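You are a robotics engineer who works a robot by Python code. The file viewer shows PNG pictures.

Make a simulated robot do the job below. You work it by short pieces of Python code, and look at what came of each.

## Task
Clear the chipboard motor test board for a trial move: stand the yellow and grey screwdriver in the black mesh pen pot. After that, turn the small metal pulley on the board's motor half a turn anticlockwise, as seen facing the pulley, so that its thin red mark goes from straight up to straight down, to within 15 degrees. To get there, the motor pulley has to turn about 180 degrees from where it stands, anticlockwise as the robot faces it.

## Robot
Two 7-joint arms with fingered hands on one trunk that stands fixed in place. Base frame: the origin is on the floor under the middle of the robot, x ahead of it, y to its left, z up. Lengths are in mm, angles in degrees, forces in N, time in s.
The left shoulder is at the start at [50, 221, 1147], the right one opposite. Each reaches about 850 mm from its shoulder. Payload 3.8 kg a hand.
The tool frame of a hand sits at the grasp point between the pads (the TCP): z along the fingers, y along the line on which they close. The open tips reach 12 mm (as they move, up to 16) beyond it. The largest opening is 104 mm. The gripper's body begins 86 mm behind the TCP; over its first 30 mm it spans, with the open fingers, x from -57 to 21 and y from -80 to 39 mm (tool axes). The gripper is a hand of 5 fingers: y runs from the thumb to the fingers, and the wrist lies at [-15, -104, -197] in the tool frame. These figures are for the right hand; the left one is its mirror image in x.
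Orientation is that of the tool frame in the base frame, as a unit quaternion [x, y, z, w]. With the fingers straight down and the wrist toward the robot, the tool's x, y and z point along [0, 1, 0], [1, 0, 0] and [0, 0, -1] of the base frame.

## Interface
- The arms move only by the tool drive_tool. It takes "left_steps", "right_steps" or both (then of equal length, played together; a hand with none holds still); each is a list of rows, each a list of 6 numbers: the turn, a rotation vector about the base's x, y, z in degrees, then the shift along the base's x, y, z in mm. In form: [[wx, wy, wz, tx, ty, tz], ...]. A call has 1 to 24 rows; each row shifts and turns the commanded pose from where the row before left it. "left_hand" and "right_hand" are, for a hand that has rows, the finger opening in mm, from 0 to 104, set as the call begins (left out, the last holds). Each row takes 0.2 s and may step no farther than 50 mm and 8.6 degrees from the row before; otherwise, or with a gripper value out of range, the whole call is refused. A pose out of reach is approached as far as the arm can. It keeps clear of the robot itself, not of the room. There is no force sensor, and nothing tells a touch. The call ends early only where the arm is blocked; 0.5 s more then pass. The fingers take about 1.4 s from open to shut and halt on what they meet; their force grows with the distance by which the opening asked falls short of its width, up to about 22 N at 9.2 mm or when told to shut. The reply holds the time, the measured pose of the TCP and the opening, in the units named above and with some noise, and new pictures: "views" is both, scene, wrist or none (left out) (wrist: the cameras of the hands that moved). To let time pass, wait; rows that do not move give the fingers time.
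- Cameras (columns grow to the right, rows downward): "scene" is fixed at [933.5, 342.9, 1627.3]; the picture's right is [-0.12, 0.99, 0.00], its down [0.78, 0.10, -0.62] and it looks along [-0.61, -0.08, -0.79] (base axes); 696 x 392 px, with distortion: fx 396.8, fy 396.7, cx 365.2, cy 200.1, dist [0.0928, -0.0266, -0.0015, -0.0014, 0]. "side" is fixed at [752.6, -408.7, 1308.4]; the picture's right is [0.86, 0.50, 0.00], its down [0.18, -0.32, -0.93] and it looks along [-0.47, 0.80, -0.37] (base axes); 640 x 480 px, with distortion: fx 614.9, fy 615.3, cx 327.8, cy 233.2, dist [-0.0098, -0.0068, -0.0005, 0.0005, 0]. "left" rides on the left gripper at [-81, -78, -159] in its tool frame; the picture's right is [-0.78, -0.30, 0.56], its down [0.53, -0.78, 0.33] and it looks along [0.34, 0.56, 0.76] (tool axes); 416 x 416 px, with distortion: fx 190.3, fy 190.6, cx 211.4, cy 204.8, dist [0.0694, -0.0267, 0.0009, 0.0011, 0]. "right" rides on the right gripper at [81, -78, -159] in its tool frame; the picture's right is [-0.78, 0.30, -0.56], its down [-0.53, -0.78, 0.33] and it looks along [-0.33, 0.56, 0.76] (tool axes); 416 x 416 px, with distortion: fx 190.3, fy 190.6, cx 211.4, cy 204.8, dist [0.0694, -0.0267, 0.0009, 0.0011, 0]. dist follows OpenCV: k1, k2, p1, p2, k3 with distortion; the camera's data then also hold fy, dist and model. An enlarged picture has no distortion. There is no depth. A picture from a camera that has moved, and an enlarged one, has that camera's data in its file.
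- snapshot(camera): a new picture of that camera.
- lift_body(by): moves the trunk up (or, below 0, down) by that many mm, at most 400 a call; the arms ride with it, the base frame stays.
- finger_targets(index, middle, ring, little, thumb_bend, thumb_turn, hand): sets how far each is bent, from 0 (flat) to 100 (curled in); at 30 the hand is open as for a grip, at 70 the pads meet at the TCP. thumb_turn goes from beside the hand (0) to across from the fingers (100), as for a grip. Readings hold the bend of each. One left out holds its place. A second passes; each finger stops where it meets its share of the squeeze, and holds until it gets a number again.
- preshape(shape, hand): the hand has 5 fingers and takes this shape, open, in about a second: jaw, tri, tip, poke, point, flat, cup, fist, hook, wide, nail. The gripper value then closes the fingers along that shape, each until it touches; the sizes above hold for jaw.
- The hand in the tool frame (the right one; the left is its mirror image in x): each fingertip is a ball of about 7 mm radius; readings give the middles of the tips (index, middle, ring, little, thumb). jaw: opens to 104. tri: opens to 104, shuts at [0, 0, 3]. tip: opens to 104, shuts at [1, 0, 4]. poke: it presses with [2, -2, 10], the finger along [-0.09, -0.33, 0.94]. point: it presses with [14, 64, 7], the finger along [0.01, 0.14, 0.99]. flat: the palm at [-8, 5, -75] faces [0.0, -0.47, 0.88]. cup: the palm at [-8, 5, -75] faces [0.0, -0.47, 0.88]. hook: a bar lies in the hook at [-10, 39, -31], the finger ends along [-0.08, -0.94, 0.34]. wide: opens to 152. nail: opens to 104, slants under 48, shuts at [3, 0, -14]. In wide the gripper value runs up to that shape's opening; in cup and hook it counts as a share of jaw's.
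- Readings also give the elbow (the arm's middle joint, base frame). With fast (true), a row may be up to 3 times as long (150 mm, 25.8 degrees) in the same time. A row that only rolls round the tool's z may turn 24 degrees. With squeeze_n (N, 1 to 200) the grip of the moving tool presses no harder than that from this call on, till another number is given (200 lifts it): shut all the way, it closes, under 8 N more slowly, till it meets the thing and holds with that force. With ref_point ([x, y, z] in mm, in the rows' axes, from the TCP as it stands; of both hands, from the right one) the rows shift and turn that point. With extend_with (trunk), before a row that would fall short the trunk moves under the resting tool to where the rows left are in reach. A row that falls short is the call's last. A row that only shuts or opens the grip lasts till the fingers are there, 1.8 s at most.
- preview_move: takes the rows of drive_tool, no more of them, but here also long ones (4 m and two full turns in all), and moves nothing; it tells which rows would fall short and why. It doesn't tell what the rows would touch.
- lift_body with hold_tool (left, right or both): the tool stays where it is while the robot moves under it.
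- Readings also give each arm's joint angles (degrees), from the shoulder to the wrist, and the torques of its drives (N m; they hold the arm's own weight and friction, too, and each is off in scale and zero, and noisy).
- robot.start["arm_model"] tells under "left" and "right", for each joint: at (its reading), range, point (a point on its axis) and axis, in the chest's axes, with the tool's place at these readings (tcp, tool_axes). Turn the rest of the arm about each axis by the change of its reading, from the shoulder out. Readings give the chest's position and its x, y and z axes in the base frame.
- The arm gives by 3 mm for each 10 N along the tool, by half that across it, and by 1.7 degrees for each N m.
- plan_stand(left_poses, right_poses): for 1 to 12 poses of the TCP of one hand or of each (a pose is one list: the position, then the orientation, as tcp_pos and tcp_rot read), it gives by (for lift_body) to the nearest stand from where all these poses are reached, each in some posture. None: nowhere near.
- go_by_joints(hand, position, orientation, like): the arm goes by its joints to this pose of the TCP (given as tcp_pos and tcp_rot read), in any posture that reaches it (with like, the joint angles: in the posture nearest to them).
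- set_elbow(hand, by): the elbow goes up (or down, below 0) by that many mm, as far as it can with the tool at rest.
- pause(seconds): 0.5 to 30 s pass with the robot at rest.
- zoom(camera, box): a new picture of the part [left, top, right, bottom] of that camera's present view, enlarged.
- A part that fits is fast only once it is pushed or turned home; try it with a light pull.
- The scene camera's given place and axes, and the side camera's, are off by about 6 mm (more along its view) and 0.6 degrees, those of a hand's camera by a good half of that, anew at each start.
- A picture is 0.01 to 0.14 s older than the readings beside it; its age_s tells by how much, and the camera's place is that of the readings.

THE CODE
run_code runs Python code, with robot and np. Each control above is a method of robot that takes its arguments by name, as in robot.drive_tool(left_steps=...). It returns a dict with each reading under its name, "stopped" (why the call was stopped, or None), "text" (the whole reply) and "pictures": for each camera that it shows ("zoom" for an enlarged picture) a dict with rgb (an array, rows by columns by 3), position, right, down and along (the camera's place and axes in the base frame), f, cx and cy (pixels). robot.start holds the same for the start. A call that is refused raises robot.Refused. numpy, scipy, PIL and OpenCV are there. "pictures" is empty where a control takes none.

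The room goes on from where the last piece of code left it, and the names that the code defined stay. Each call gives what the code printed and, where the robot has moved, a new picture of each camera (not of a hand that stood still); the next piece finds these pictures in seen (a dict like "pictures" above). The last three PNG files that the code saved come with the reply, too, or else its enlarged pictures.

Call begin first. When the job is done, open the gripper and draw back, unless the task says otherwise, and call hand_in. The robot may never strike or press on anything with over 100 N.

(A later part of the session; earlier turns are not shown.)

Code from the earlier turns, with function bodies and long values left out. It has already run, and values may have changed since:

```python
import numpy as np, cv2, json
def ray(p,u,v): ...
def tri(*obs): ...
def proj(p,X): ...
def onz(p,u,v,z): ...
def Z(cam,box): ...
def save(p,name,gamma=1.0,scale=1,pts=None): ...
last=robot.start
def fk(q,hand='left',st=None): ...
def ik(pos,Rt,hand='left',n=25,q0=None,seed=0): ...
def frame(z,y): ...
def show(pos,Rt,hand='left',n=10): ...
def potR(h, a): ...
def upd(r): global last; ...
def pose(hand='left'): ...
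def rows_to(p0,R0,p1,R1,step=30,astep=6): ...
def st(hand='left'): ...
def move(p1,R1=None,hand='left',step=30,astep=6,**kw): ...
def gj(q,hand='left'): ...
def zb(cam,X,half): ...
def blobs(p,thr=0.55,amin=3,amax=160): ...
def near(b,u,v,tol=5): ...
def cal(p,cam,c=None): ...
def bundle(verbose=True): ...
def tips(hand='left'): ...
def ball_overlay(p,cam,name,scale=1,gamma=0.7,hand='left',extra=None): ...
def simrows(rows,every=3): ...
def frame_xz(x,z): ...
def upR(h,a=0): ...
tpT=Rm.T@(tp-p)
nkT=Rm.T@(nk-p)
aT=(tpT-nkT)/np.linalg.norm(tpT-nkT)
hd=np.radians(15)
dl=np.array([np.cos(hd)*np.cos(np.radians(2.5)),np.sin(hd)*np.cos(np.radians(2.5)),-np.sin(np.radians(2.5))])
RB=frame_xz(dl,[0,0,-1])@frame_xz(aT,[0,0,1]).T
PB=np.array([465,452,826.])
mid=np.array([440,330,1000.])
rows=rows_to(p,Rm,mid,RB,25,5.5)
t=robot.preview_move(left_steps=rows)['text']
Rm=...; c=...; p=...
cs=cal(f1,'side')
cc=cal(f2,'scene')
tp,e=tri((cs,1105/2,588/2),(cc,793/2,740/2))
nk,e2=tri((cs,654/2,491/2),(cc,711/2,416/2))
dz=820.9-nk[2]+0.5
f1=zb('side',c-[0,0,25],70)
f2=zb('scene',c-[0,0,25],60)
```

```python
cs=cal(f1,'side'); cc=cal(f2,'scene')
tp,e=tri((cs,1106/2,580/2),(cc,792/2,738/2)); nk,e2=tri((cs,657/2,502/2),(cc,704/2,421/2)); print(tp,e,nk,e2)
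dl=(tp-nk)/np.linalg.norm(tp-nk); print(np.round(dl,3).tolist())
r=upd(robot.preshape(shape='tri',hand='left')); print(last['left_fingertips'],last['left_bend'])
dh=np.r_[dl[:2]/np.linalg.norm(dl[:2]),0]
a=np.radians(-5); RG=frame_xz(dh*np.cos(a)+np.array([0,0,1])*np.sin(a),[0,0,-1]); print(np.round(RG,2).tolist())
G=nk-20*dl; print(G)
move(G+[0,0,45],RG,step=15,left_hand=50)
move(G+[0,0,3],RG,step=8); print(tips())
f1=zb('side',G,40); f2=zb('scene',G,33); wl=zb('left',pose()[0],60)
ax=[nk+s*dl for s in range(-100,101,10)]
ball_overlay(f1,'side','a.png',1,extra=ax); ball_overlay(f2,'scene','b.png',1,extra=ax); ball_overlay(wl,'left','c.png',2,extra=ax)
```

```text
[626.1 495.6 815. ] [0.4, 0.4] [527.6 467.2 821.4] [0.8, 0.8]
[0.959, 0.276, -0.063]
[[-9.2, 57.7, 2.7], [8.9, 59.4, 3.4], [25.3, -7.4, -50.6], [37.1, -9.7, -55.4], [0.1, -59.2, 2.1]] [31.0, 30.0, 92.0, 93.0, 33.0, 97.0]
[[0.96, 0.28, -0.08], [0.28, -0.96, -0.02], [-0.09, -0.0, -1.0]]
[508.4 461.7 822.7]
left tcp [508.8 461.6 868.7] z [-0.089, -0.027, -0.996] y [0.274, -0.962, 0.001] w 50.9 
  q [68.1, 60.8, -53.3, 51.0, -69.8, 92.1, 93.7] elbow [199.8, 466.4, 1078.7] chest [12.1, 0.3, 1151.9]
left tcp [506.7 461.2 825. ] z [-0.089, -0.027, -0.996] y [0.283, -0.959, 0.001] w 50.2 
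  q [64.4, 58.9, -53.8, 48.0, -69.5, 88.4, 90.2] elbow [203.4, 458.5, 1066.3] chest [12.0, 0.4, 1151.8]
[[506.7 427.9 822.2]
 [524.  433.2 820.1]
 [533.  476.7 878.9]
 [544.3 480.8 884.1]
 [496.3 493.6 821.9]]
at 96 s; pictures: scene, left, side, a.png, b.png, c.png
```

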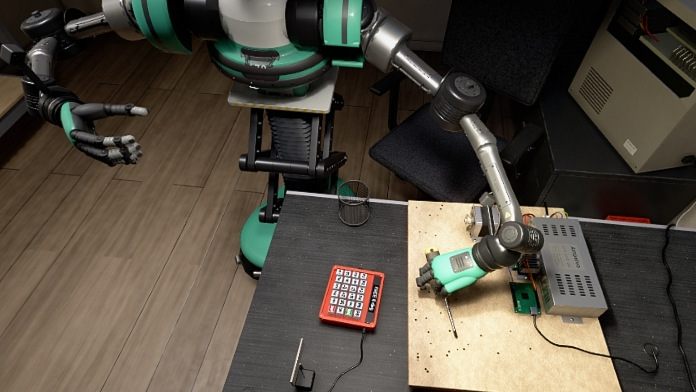

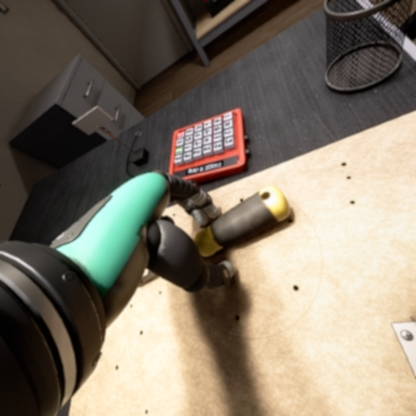

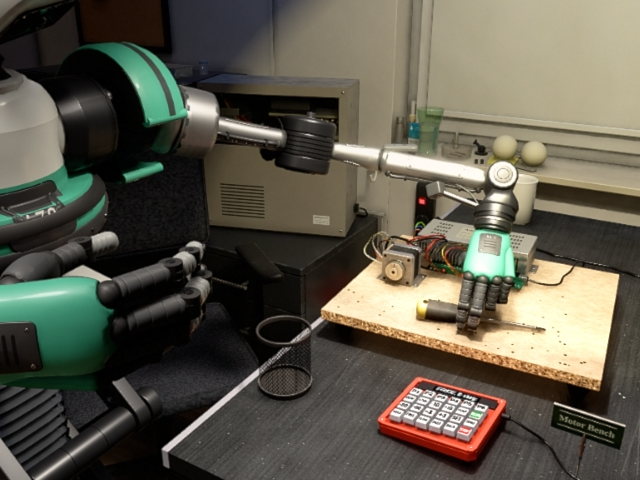

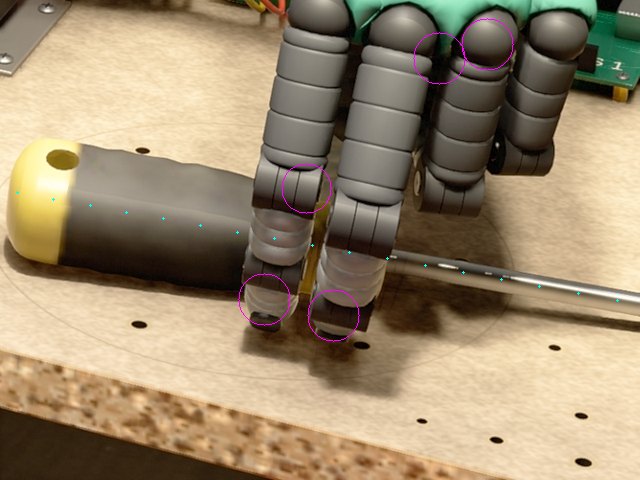

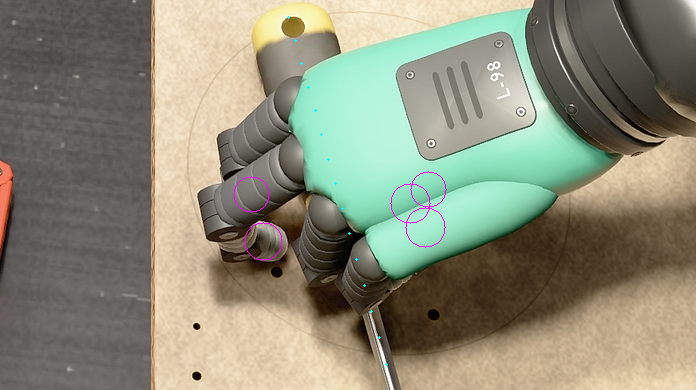

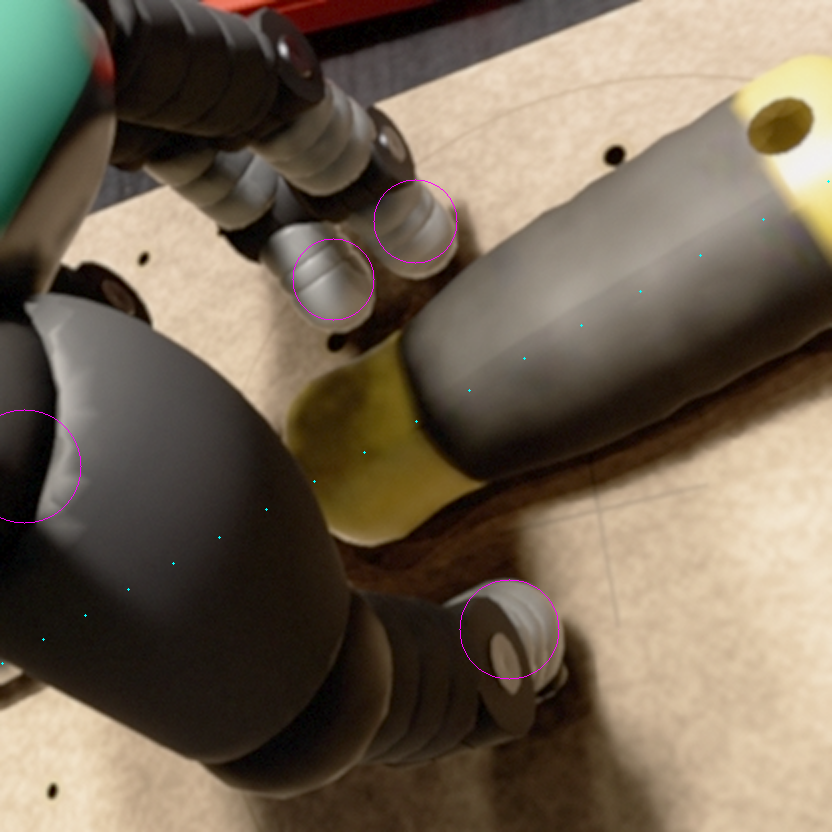

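```python
r=upd(robot.drive_tool(left_steps=[[0,0,0,3,1,-1]])); st()
r=upd(robot.drive_tool(left_steps=[[0]*6]*8,left_hand=0)); st(); print(last['left_fingertips'],last['left_bend'])
r=upd(robot.drive_tool(left_steps=[[0,0,0,0,0,5]]*6)); r=upd(robot.pause(seconds=1)); st(); print(last['left_fingertips'],last['left_bend'])
f1=zb('side',pose()[0]+[20,0,0],70); f2=zb('scene',pose()[0]+[20,0,0],60); w3=zb('left',pose()[0],70)
save(f1,'a.png',1,2); save(f2,'b.png',1,2); save(w3,'c.png',0.7,2)
```

```text
left tcp [510.5 464.6 823.3] z [-0.087, -0.027, -0.996] y [0.283, -0.959, 0.001] w 50.2 
  q [65.3, 57.8, -54.0, 45.9, -70.0, 88.8, 89.4] elbow [208.0, 454.6, 1064.0] chest [12.1, 0.3, 1151.8]
left tcp [510.4 464.5 823.2] z [-0.087, -0.027, -0.996] y [0.283, -0.959, 0.001] w 18.4 
  q [65.2, 57.8, -54.0, 46.0, -70.0, 88.8, 89.4] elbow [208.0, 454.6, 1064.0] chest [11.9, 0.4, 1151.9]
[[-9.3, 16.0, 3.8], [8.3, 18.4, 2.8], [24.3, -5.0, -65.4], [37.1, -6.1, -70.9], [0.1, -16.6, 2.6]] [63.0, 62.0, 100.0, 100.0, 62.0, 100.0]
left tcp [510.3 462.4 854.2] z [-0.079, -0.024, -0.997] y [0.283, -0.959, 0.0] w 18.5 
  q [66.9, 60.1, -53.3, 49.9, -69.9, 90.3, 92.5] elbow [203.4, 458.2, 1074.2] chest [11.9, 0.4, 1151.9]
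[[-9.3, 16.0, 3.8], [8.3, 18.4, 2.8], [25.0, -4.4, -65.2], [37.1, -6.1, -70.9], [-0.6, -16.4, 3.4]] [63.0, 62.0, 100.0, 100.0, 62.0, 100.0]
at 102 s; pictures: scene, left, side, a.png, b.png, c.png
```

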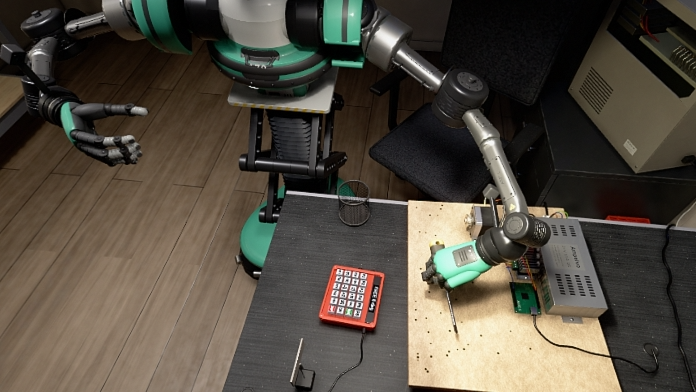

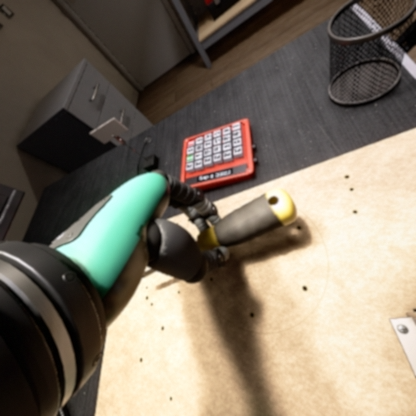

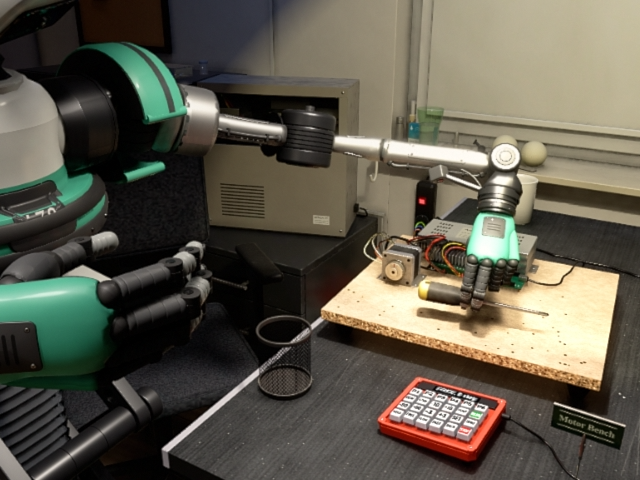

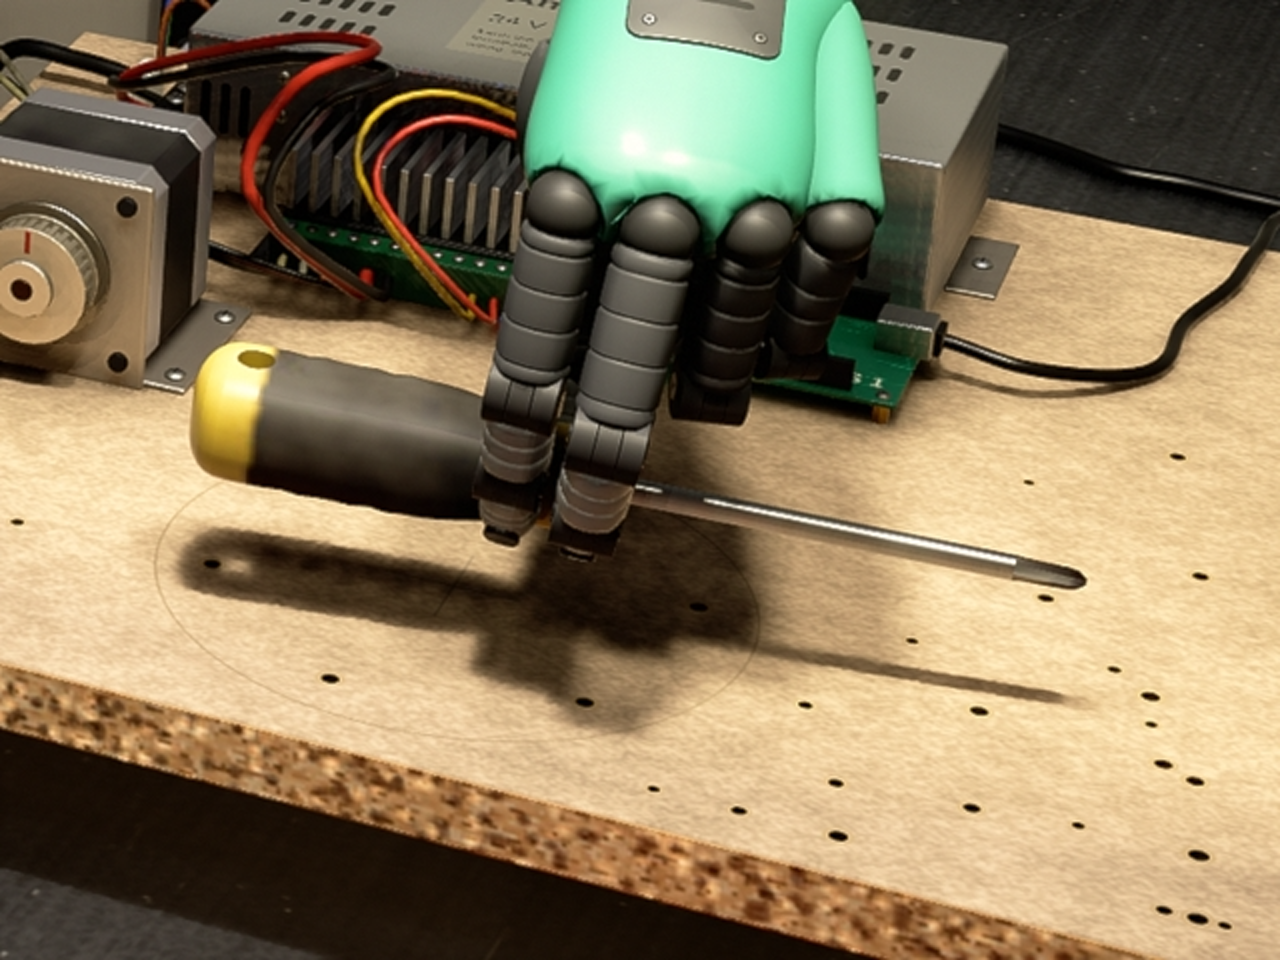

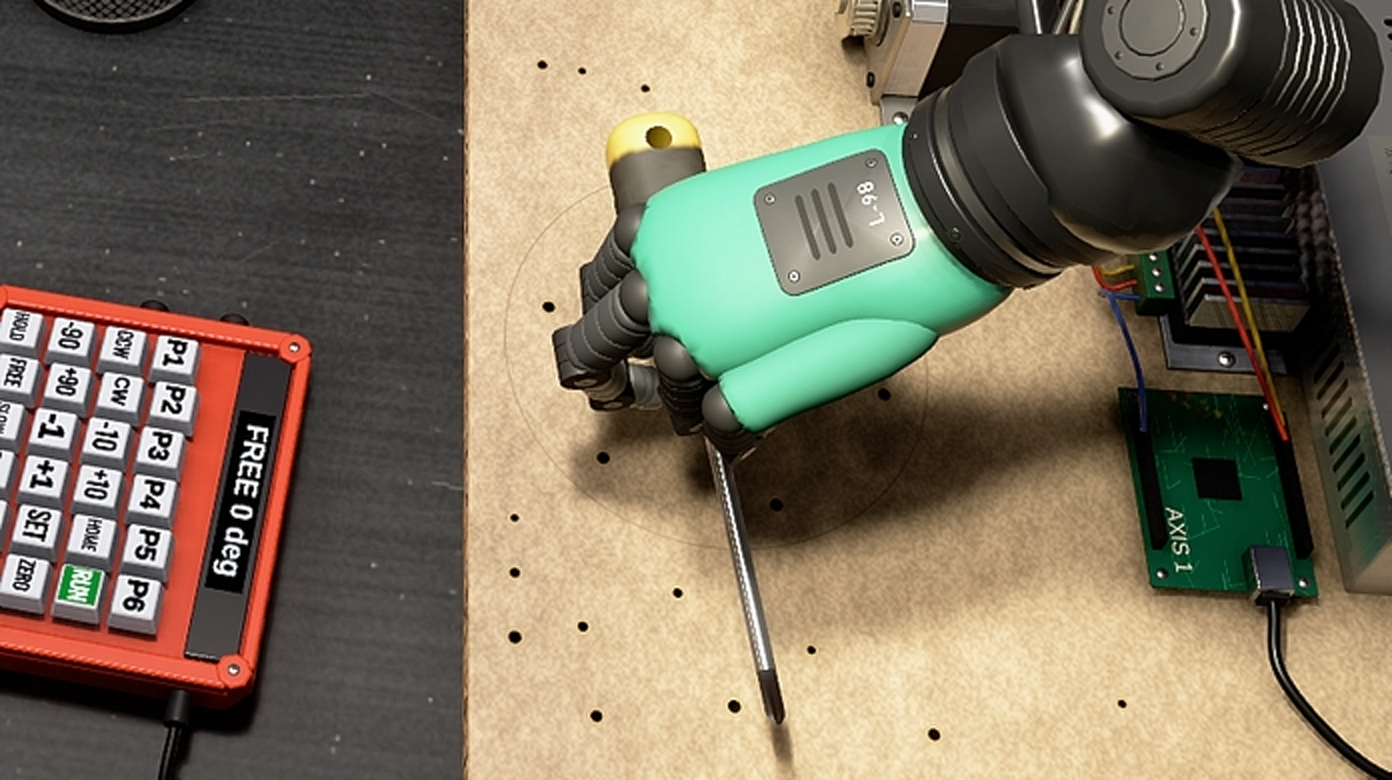

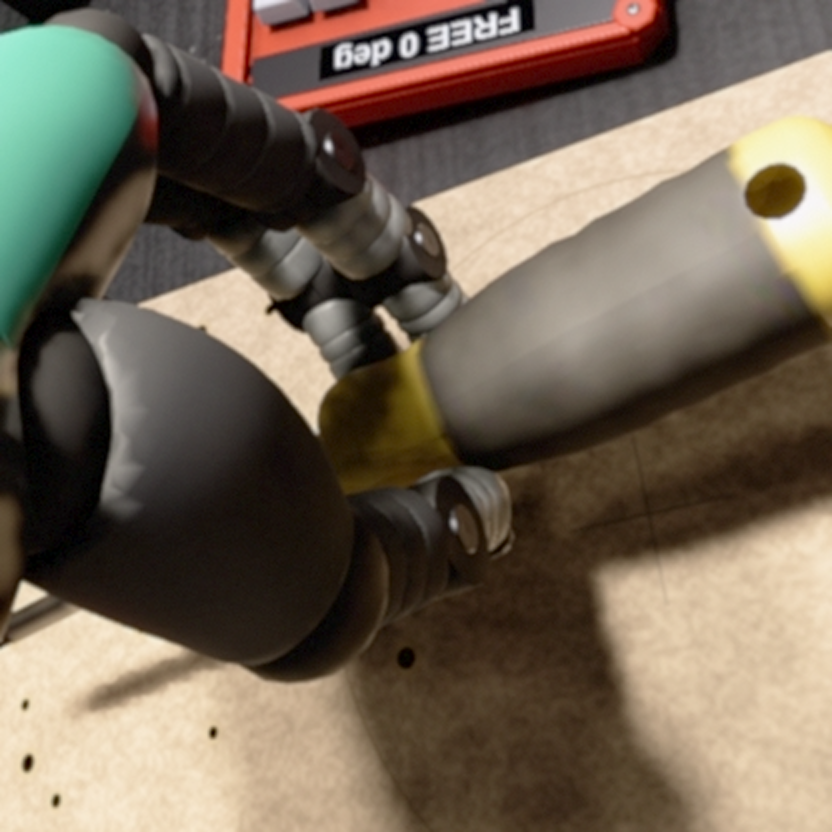

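```python
move([490,430,980],step=20)
def downR(h,l):
    hv=np.array([np.cos(np.radians(h)),np.sin(np.radians(h)),0]); l=np.radians(l)
    return frame_xz(hv*np.sin(l)+np.array([0,0,1])*np.cos(l),hv)
RD=downR(-45,14)
for zz in (865,970):
    pp=np.array([309,235,zz]); print('cam',pp+RD@[-81,-78,-159]); show(pp,RD,n=5)
p,Rm=pose(); rows=rows_to(p,Rm,[330,250,1000],RD,20,4.6); print(len(rows))
if len(rows)<=24: print(robot.preview_move(left_steps=rows)['text'])
simrows(rows,3)
```

```text
left tcp [491.3 429.2 979. ] z [-0.079, -0.024, -0.997] y [0.283, -0.959, 0.0] w 18.5 
  q [72.9, 69.1, -49.2, 69.4, -67.0, 96.5, 110.1] elbow [169.6, 483.3, 1109.8] chest [11.8, 0.3, 1151.9]
cam [241.2 413.1 824.9]
    [ 16.4 102.6 -60.1 118.5   5.7  59.3 -44.8] elbow [  60.2  511.8 1186.9] wrist [250.1 441.6 927.2]
    [-35.3  41.1  27.2 118.5 -52.7  81.4   5.2] elbow [-75.1 423.3 975.2] wrist [250.1 441.6 927.2]
cam [241.2 413.1 929.9]
    [ 49.9 115.6 -76.1 129.8   1.   62.8 -26.1] elbow [ -10.2  497.1 1226. ] wrist [ 250.1  441.6 1032.2]
    [-32.6  38.9  41.4 129.8 -48.3  85.5  23.9] elbow [-72.3 419.8 969.1] wrist [ 250.2  441.6 1032.2]
22
every row is in reach
left fingertips at the last pose, as now bent (base frame): [[320.0, 240.0, 992.0], [321.0, 236.0, 1009.0], [292.0, 295.0, 1042.0], [291.0, 298.0, 1055.0], [344.0, 262.0, 1000.0]]
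[469.3 404.8 981.9] [ 83.6  82.2 -69.9  84.7 -51.9  82.3  98.7] el [ 118.9  506.8 1139.6] wr [ 446.3  524.7 1169.2] cam [ 360.3  479.9 1124.7]
[447.3 380.3 984.7] [ 23.7  94.1 -16.7  96.3 -39.7  71.6  83. ] el [  75.1  513.1 1166.3] wr [ 404.3  513.3 1159.4] cam [ 323.4  476.  1100.6]
[425.3 355.9 987.6] [ 42.4 103.4 -42.6 105.5 -25.7  63.5  62.3] el [  42.   509.9 1198.8] wr [ 366.8  503.2 1145.4] cam [ 294.5  471.9 1073.4]
[403.3 331.5 990.5] [ 56.1 107.6 -59.1 112.8 -18.7  61.1  44.7] el [  13.8  507.3 1200.8] wr [ 334.7  493.8 1128.2] cam [ 274.1  466.7 1044.7]
[381.3 307.  993.3] [ 59.7 111.5 -66.8 118.4 -11.2  60.8  25.4] el [  -5.4  503.  1206.5] wr [ 308.5  484.2 1108.8] cam [ 262.   459.2 1016.2]
[359.3 282.6 996.2] [ 58.9 114.1 -71.  122.6  -4.8  62.4   6. ] el [ -15.2  499.3 1213.2] wr [ 288.5  473.6 1088.5] cam [257.6 448.5 989.6]
[337.3 258.1 999. ] [ 55.8 115.2 -72.8 125.7  -0.4  65.1 -12.5] el [ -15.9  497.5 1219.5] wr [ 274.5  461.2 1068.6] cam [260.1 433.9 966.5]
at 104 s; pictures: scene, left, side
```

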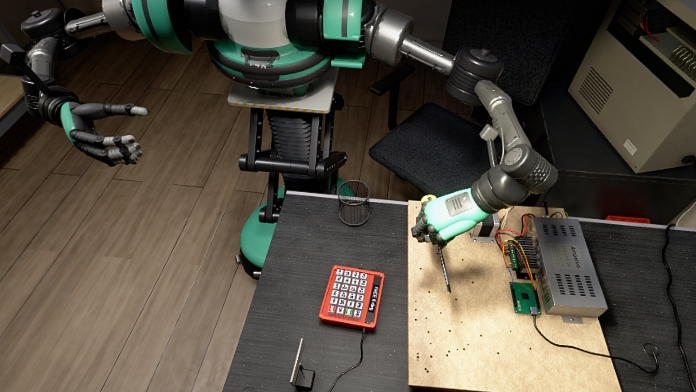

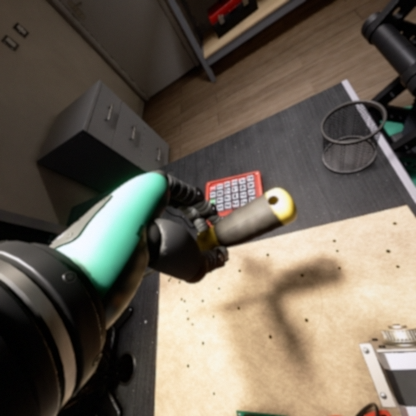

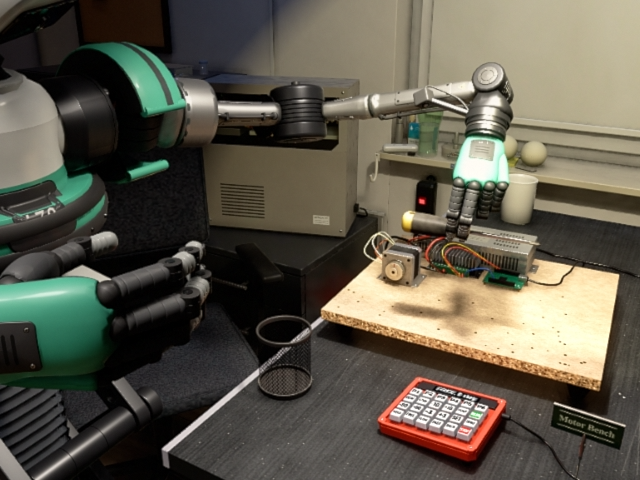

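```python
RD=downR(-38,14); print('cam',np.array([309,235,865])+RD@[-81,-78,-159])
rows=rows_to(p,Rm,[312,236,985],RD,20,4.6); t=robot.preview_move(left_steps=rows)['text']; print(len(rows),t)
if t.startswith('every'):
    r=upd(robot.drive_tool(left_steps=rows)); st()
    p,Rm=pose()
    f1=zb('side',p-[0,0,20],130); f2=zb('scene',p-[0,0,20],65)
    ex=[p+Rm@[s,0,0] for s in (-84,0,120)]
    save(cal(f1,'side'),'a.png',0.7,2,ex); save(cal(f2,'scene'),'b.png',0.7,2,ex)
```

```text
cam [220.  403.5 824.9]
21 every row is in reach
left fingertips at the last pose, as now bent (base frame): [[304.0, 224.0, 976.0], [305.0, 220.0, 993.0], [270.0, 275.0, 1026.0], [268.0, 278.0, 1039.0], [325.0, 249.0, 984.0]]
left tcp [310.9 238.2 986.2] z [0.764, -0.597, -0.246] y [-0.617, -0.787, -0.006] w 18.1 
  q [76.1, 120.9, -94.8, 134.9, -7.5, 58.4, -13.8] elbow [-64.3, 484.6, 1191.1] chest [11.8, 0.3, 1151.9]
at 108 s; pictures: scene, left, side, a.png, b.png
```

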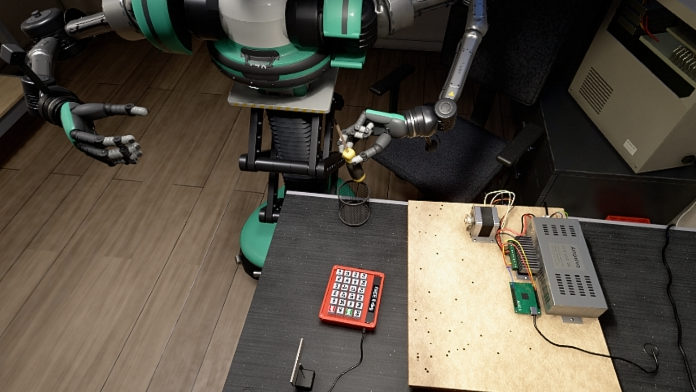

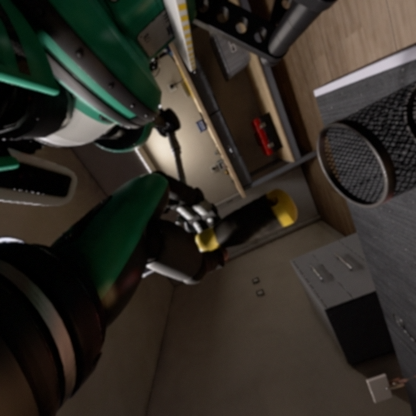

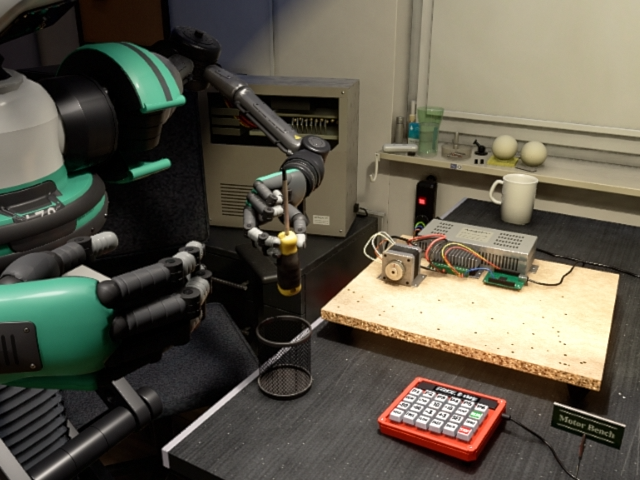

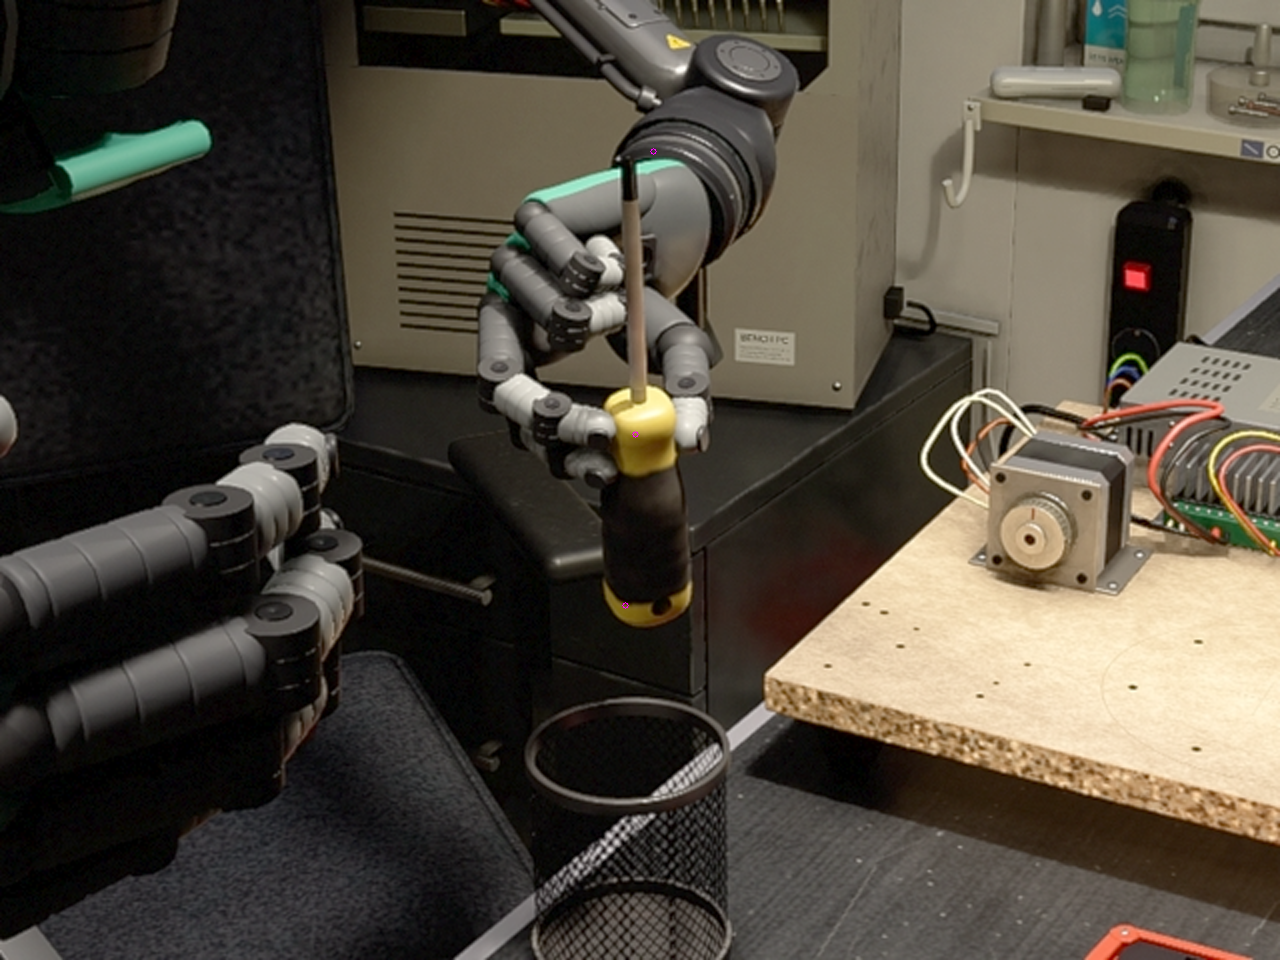

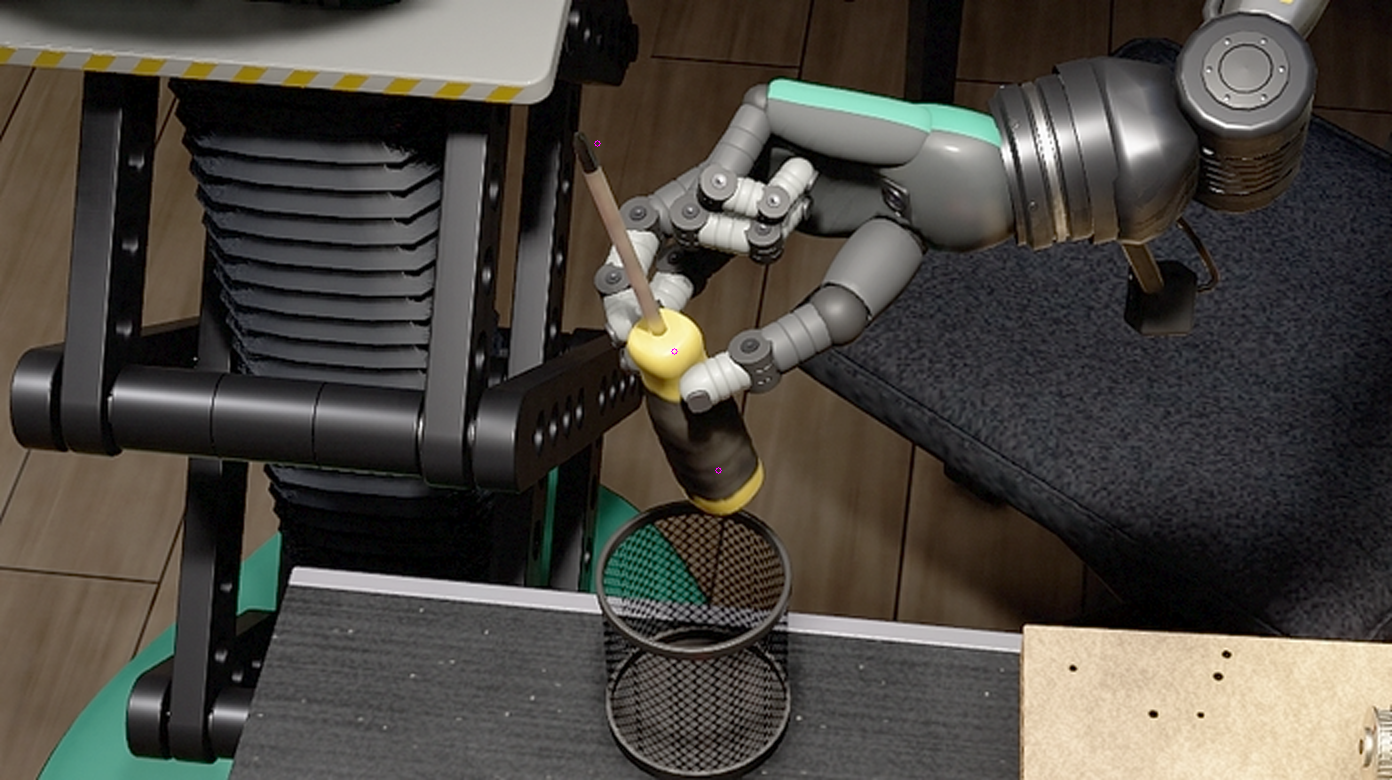

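```python
cs=cal(f1,'side'); cc=cal(f2,'scene')
tp,e=tri((cs,628/2,156/2),(cc,579/2,132/2)); nk,e2=tri((cs,639/2,399/2),(cc,658/2,329/2)); print(tp,e,nk,e2)
ax_=(tp-nk)/np.linalg.norm(tp-nk); bt=nk-102.5*ax_; print('butt',bt,np.round(ax_,3).tolist(),np.degrees(np.arccos(ax_[2])))
p,Rm=pose(); btT=Rm.T@(bt-p); nkT=Rm.T@(nk-p); print(btT,nkT)
hv=np.r_[ax_[:2]/np.linalg.norm(ax_[:2]),0]
b1=np.array([301.5,241.5,865]); b2=np.array([301,241.5,800])-8*hv
move(b1-Rm@btT,Rm,step=10); move(b2-Rm@btT,Rm,step=8)
p,Rm=pose(); print('butt',p+Rm@btT,'neck',p+Rm@nkT,tips(),'cam',p+Rm@[-81,-78,-159])
f1=zb('side',[302,260,830],75); f2=zb('scene',[280,290,830],55)
save(cal(f1,'side'),'a.png',0.55,2,[p+Rm@btT]); save(cal(f2,'scene'),'b.png',0.6,2,[p+Rm@btT])
wl=zb('left',[302,242,840],80); save(wl,'c.png',0.55,2)
```

```text
[ 328.1  212.7 1101.4] [0.1, 0.1] [ 316.2  233.8 1002.3] [0.2, 0.2]
butt [304.3 255.  902.7] [0.116, -0.207, 0.971] 13.717928253173401
[-84.8  -8.6   5.4] [17.3  0.1  2.7]
left tcp [310.3 224.6 948.1] z [0.764, -0.597, -0.246] y [-0.616, -0.788, -0.003] w 18.1 
  q [76.7, 115.8, -102.7, 133.8, -9.1, 53.6, -19.5] elbow [-46.7, 497.9, 1178.1] chest [11.6, 0.8, 1153.6]
left tcp [303.2 231.2 883.7] z [0.764, -0.597, -0.246] y [-0.616, -0.788, -0.003] w 18.1 
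  q [74.8, 108.5, -112.4, 126.0, -6.3, 53.3, -32.8] elbow [-13.4, 504.3, 1165.1] chest [11.6, 0.8, 1153.6]
butt [296.4 247.8 800.2] neck [308.5 226.9 899.8] [[294.5 217.8 873.7]
 [296.5 213.4 891.4]
 [260.9 269.7 924. ]
 [259.9 272.6 937.1]
 [316.3 242.6 882.9]] cam [214.2 399.9 844.5]
at 112 s; pictures: scene, left, side, a.png, b.png, c.png
```

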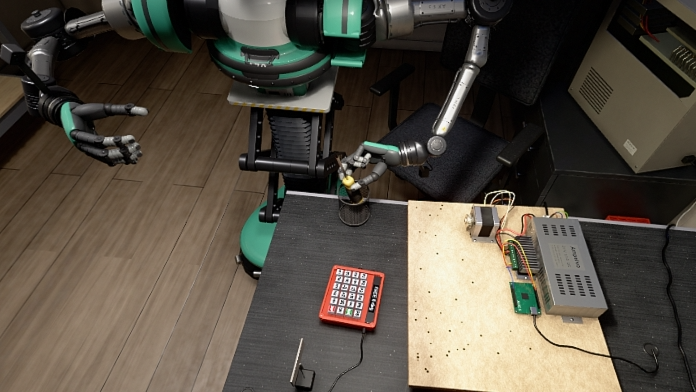

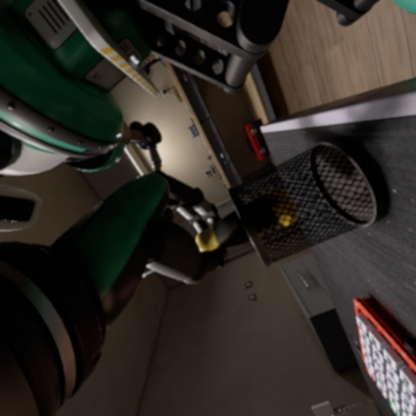

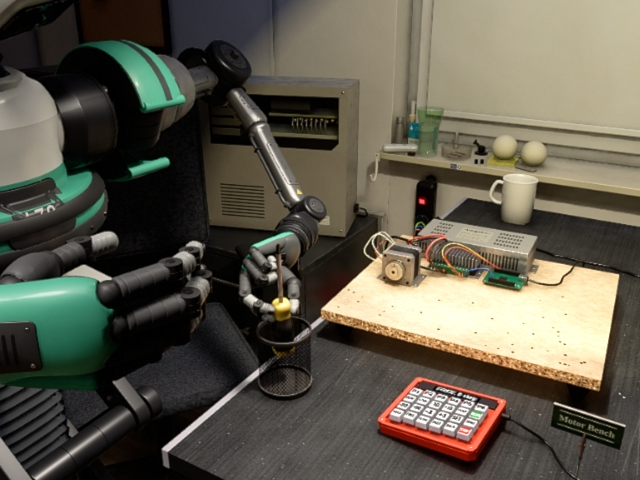

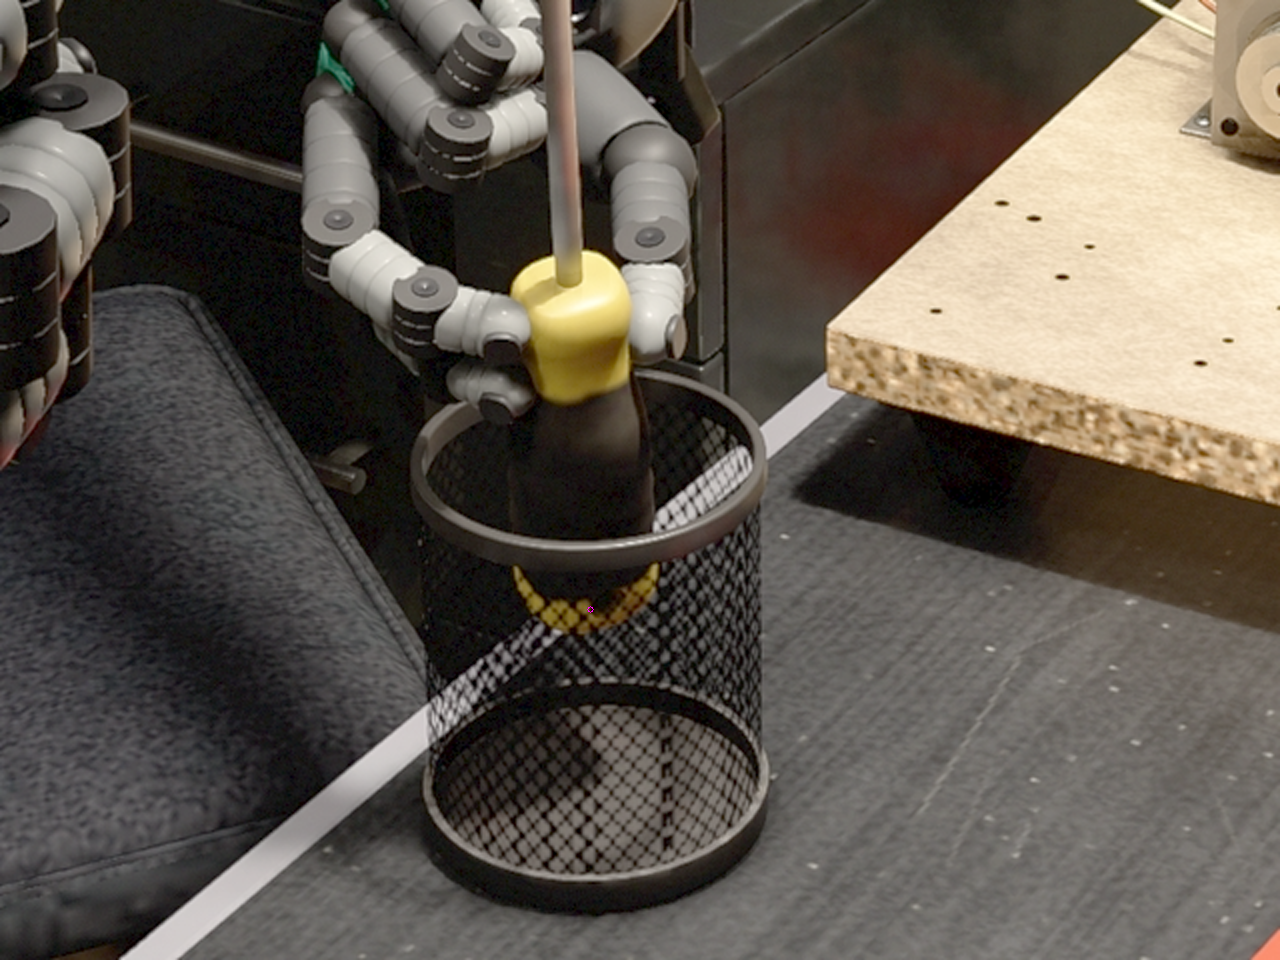

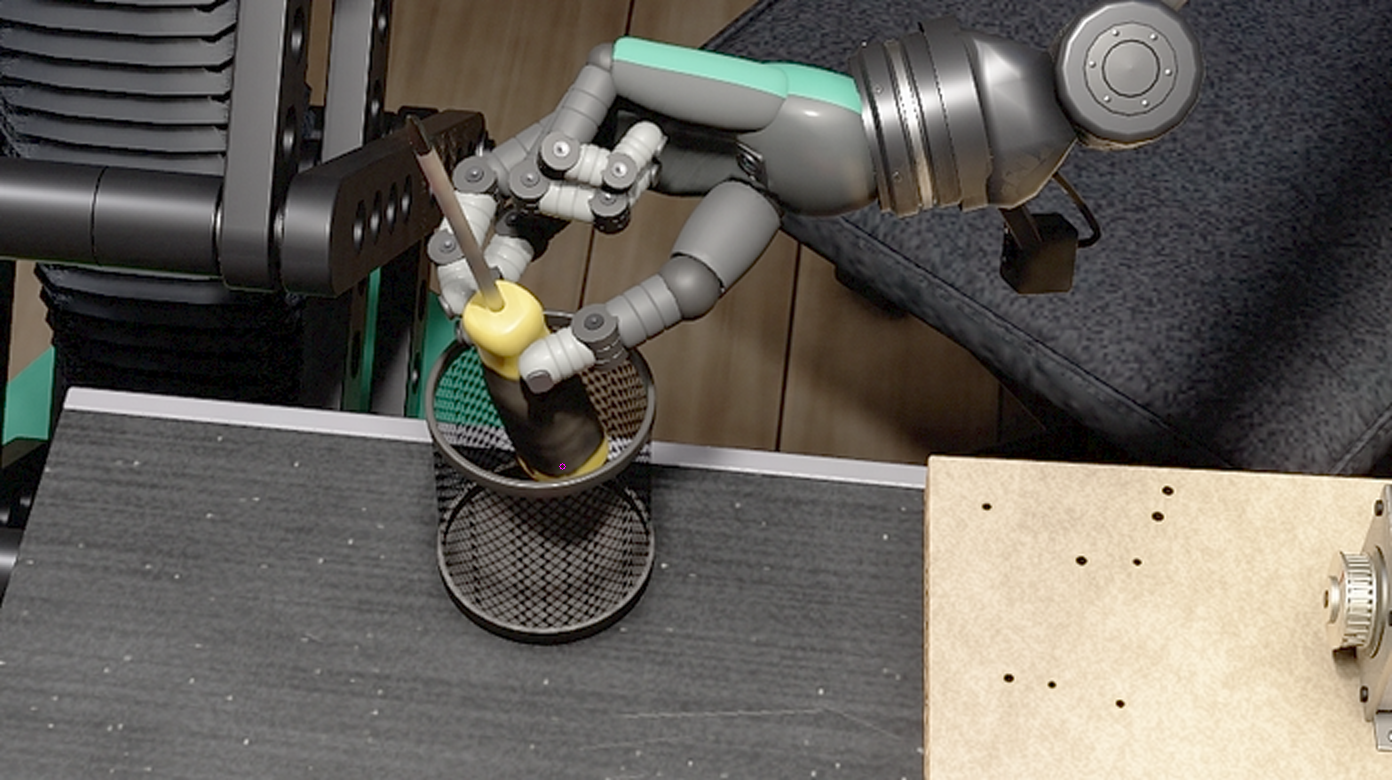

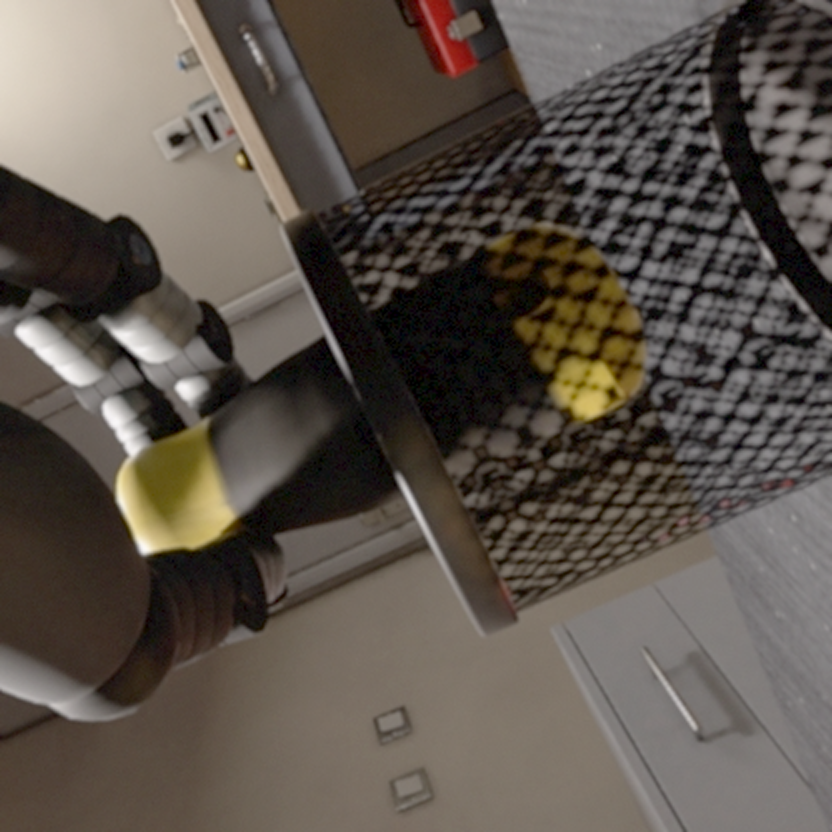

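```python
r=upd(robot.drive_tool(left_steps=[[0,0,0,2,1.7,-2]]*3+[[0,0,0,0,0,-3.6]]*3)); st()
p,Rm=pose(); print('butt',p+Rm@btT,'neck',p+Rm@nkT,tips())
f1=zb('side',[302,245,820],65); f2=zb('scene',[295,250,830],36)
save(cal(f1,'side'),'a.png',0.55,2,[p+Rm@btT]); save(cal(f2,'scene'),'b.png',0.6,2,[p+Rm@btT])
wl=zb('left',[302,242,840],70); save(wl,'c.png',0.5,2)
```

```text
left tcp [309.3 235.5 867.1] z [0.764, -0.597, -0.246] y [-0.616, -0.788, -0.003] w 18.1 
  q [74.8, 105.1, -114.1, 122.5, -4.5, 53.4, -35.5] elbow [0.4, 511.8, 1156.5] chest [11.7, 0.8, 1153.6]
butt [302.5 252.1 783.6] neck [314.6 231.2 883.2] [[301.4 222.7 857.3]
 [302.7 217.5 874.3]
 [267.  274.  907.4]
 [266.  276.9 920.5]
 [322.6 247.8 867.3]]
at 113 s; pictures: scene, left, side, a.png, b.png, c.png
```

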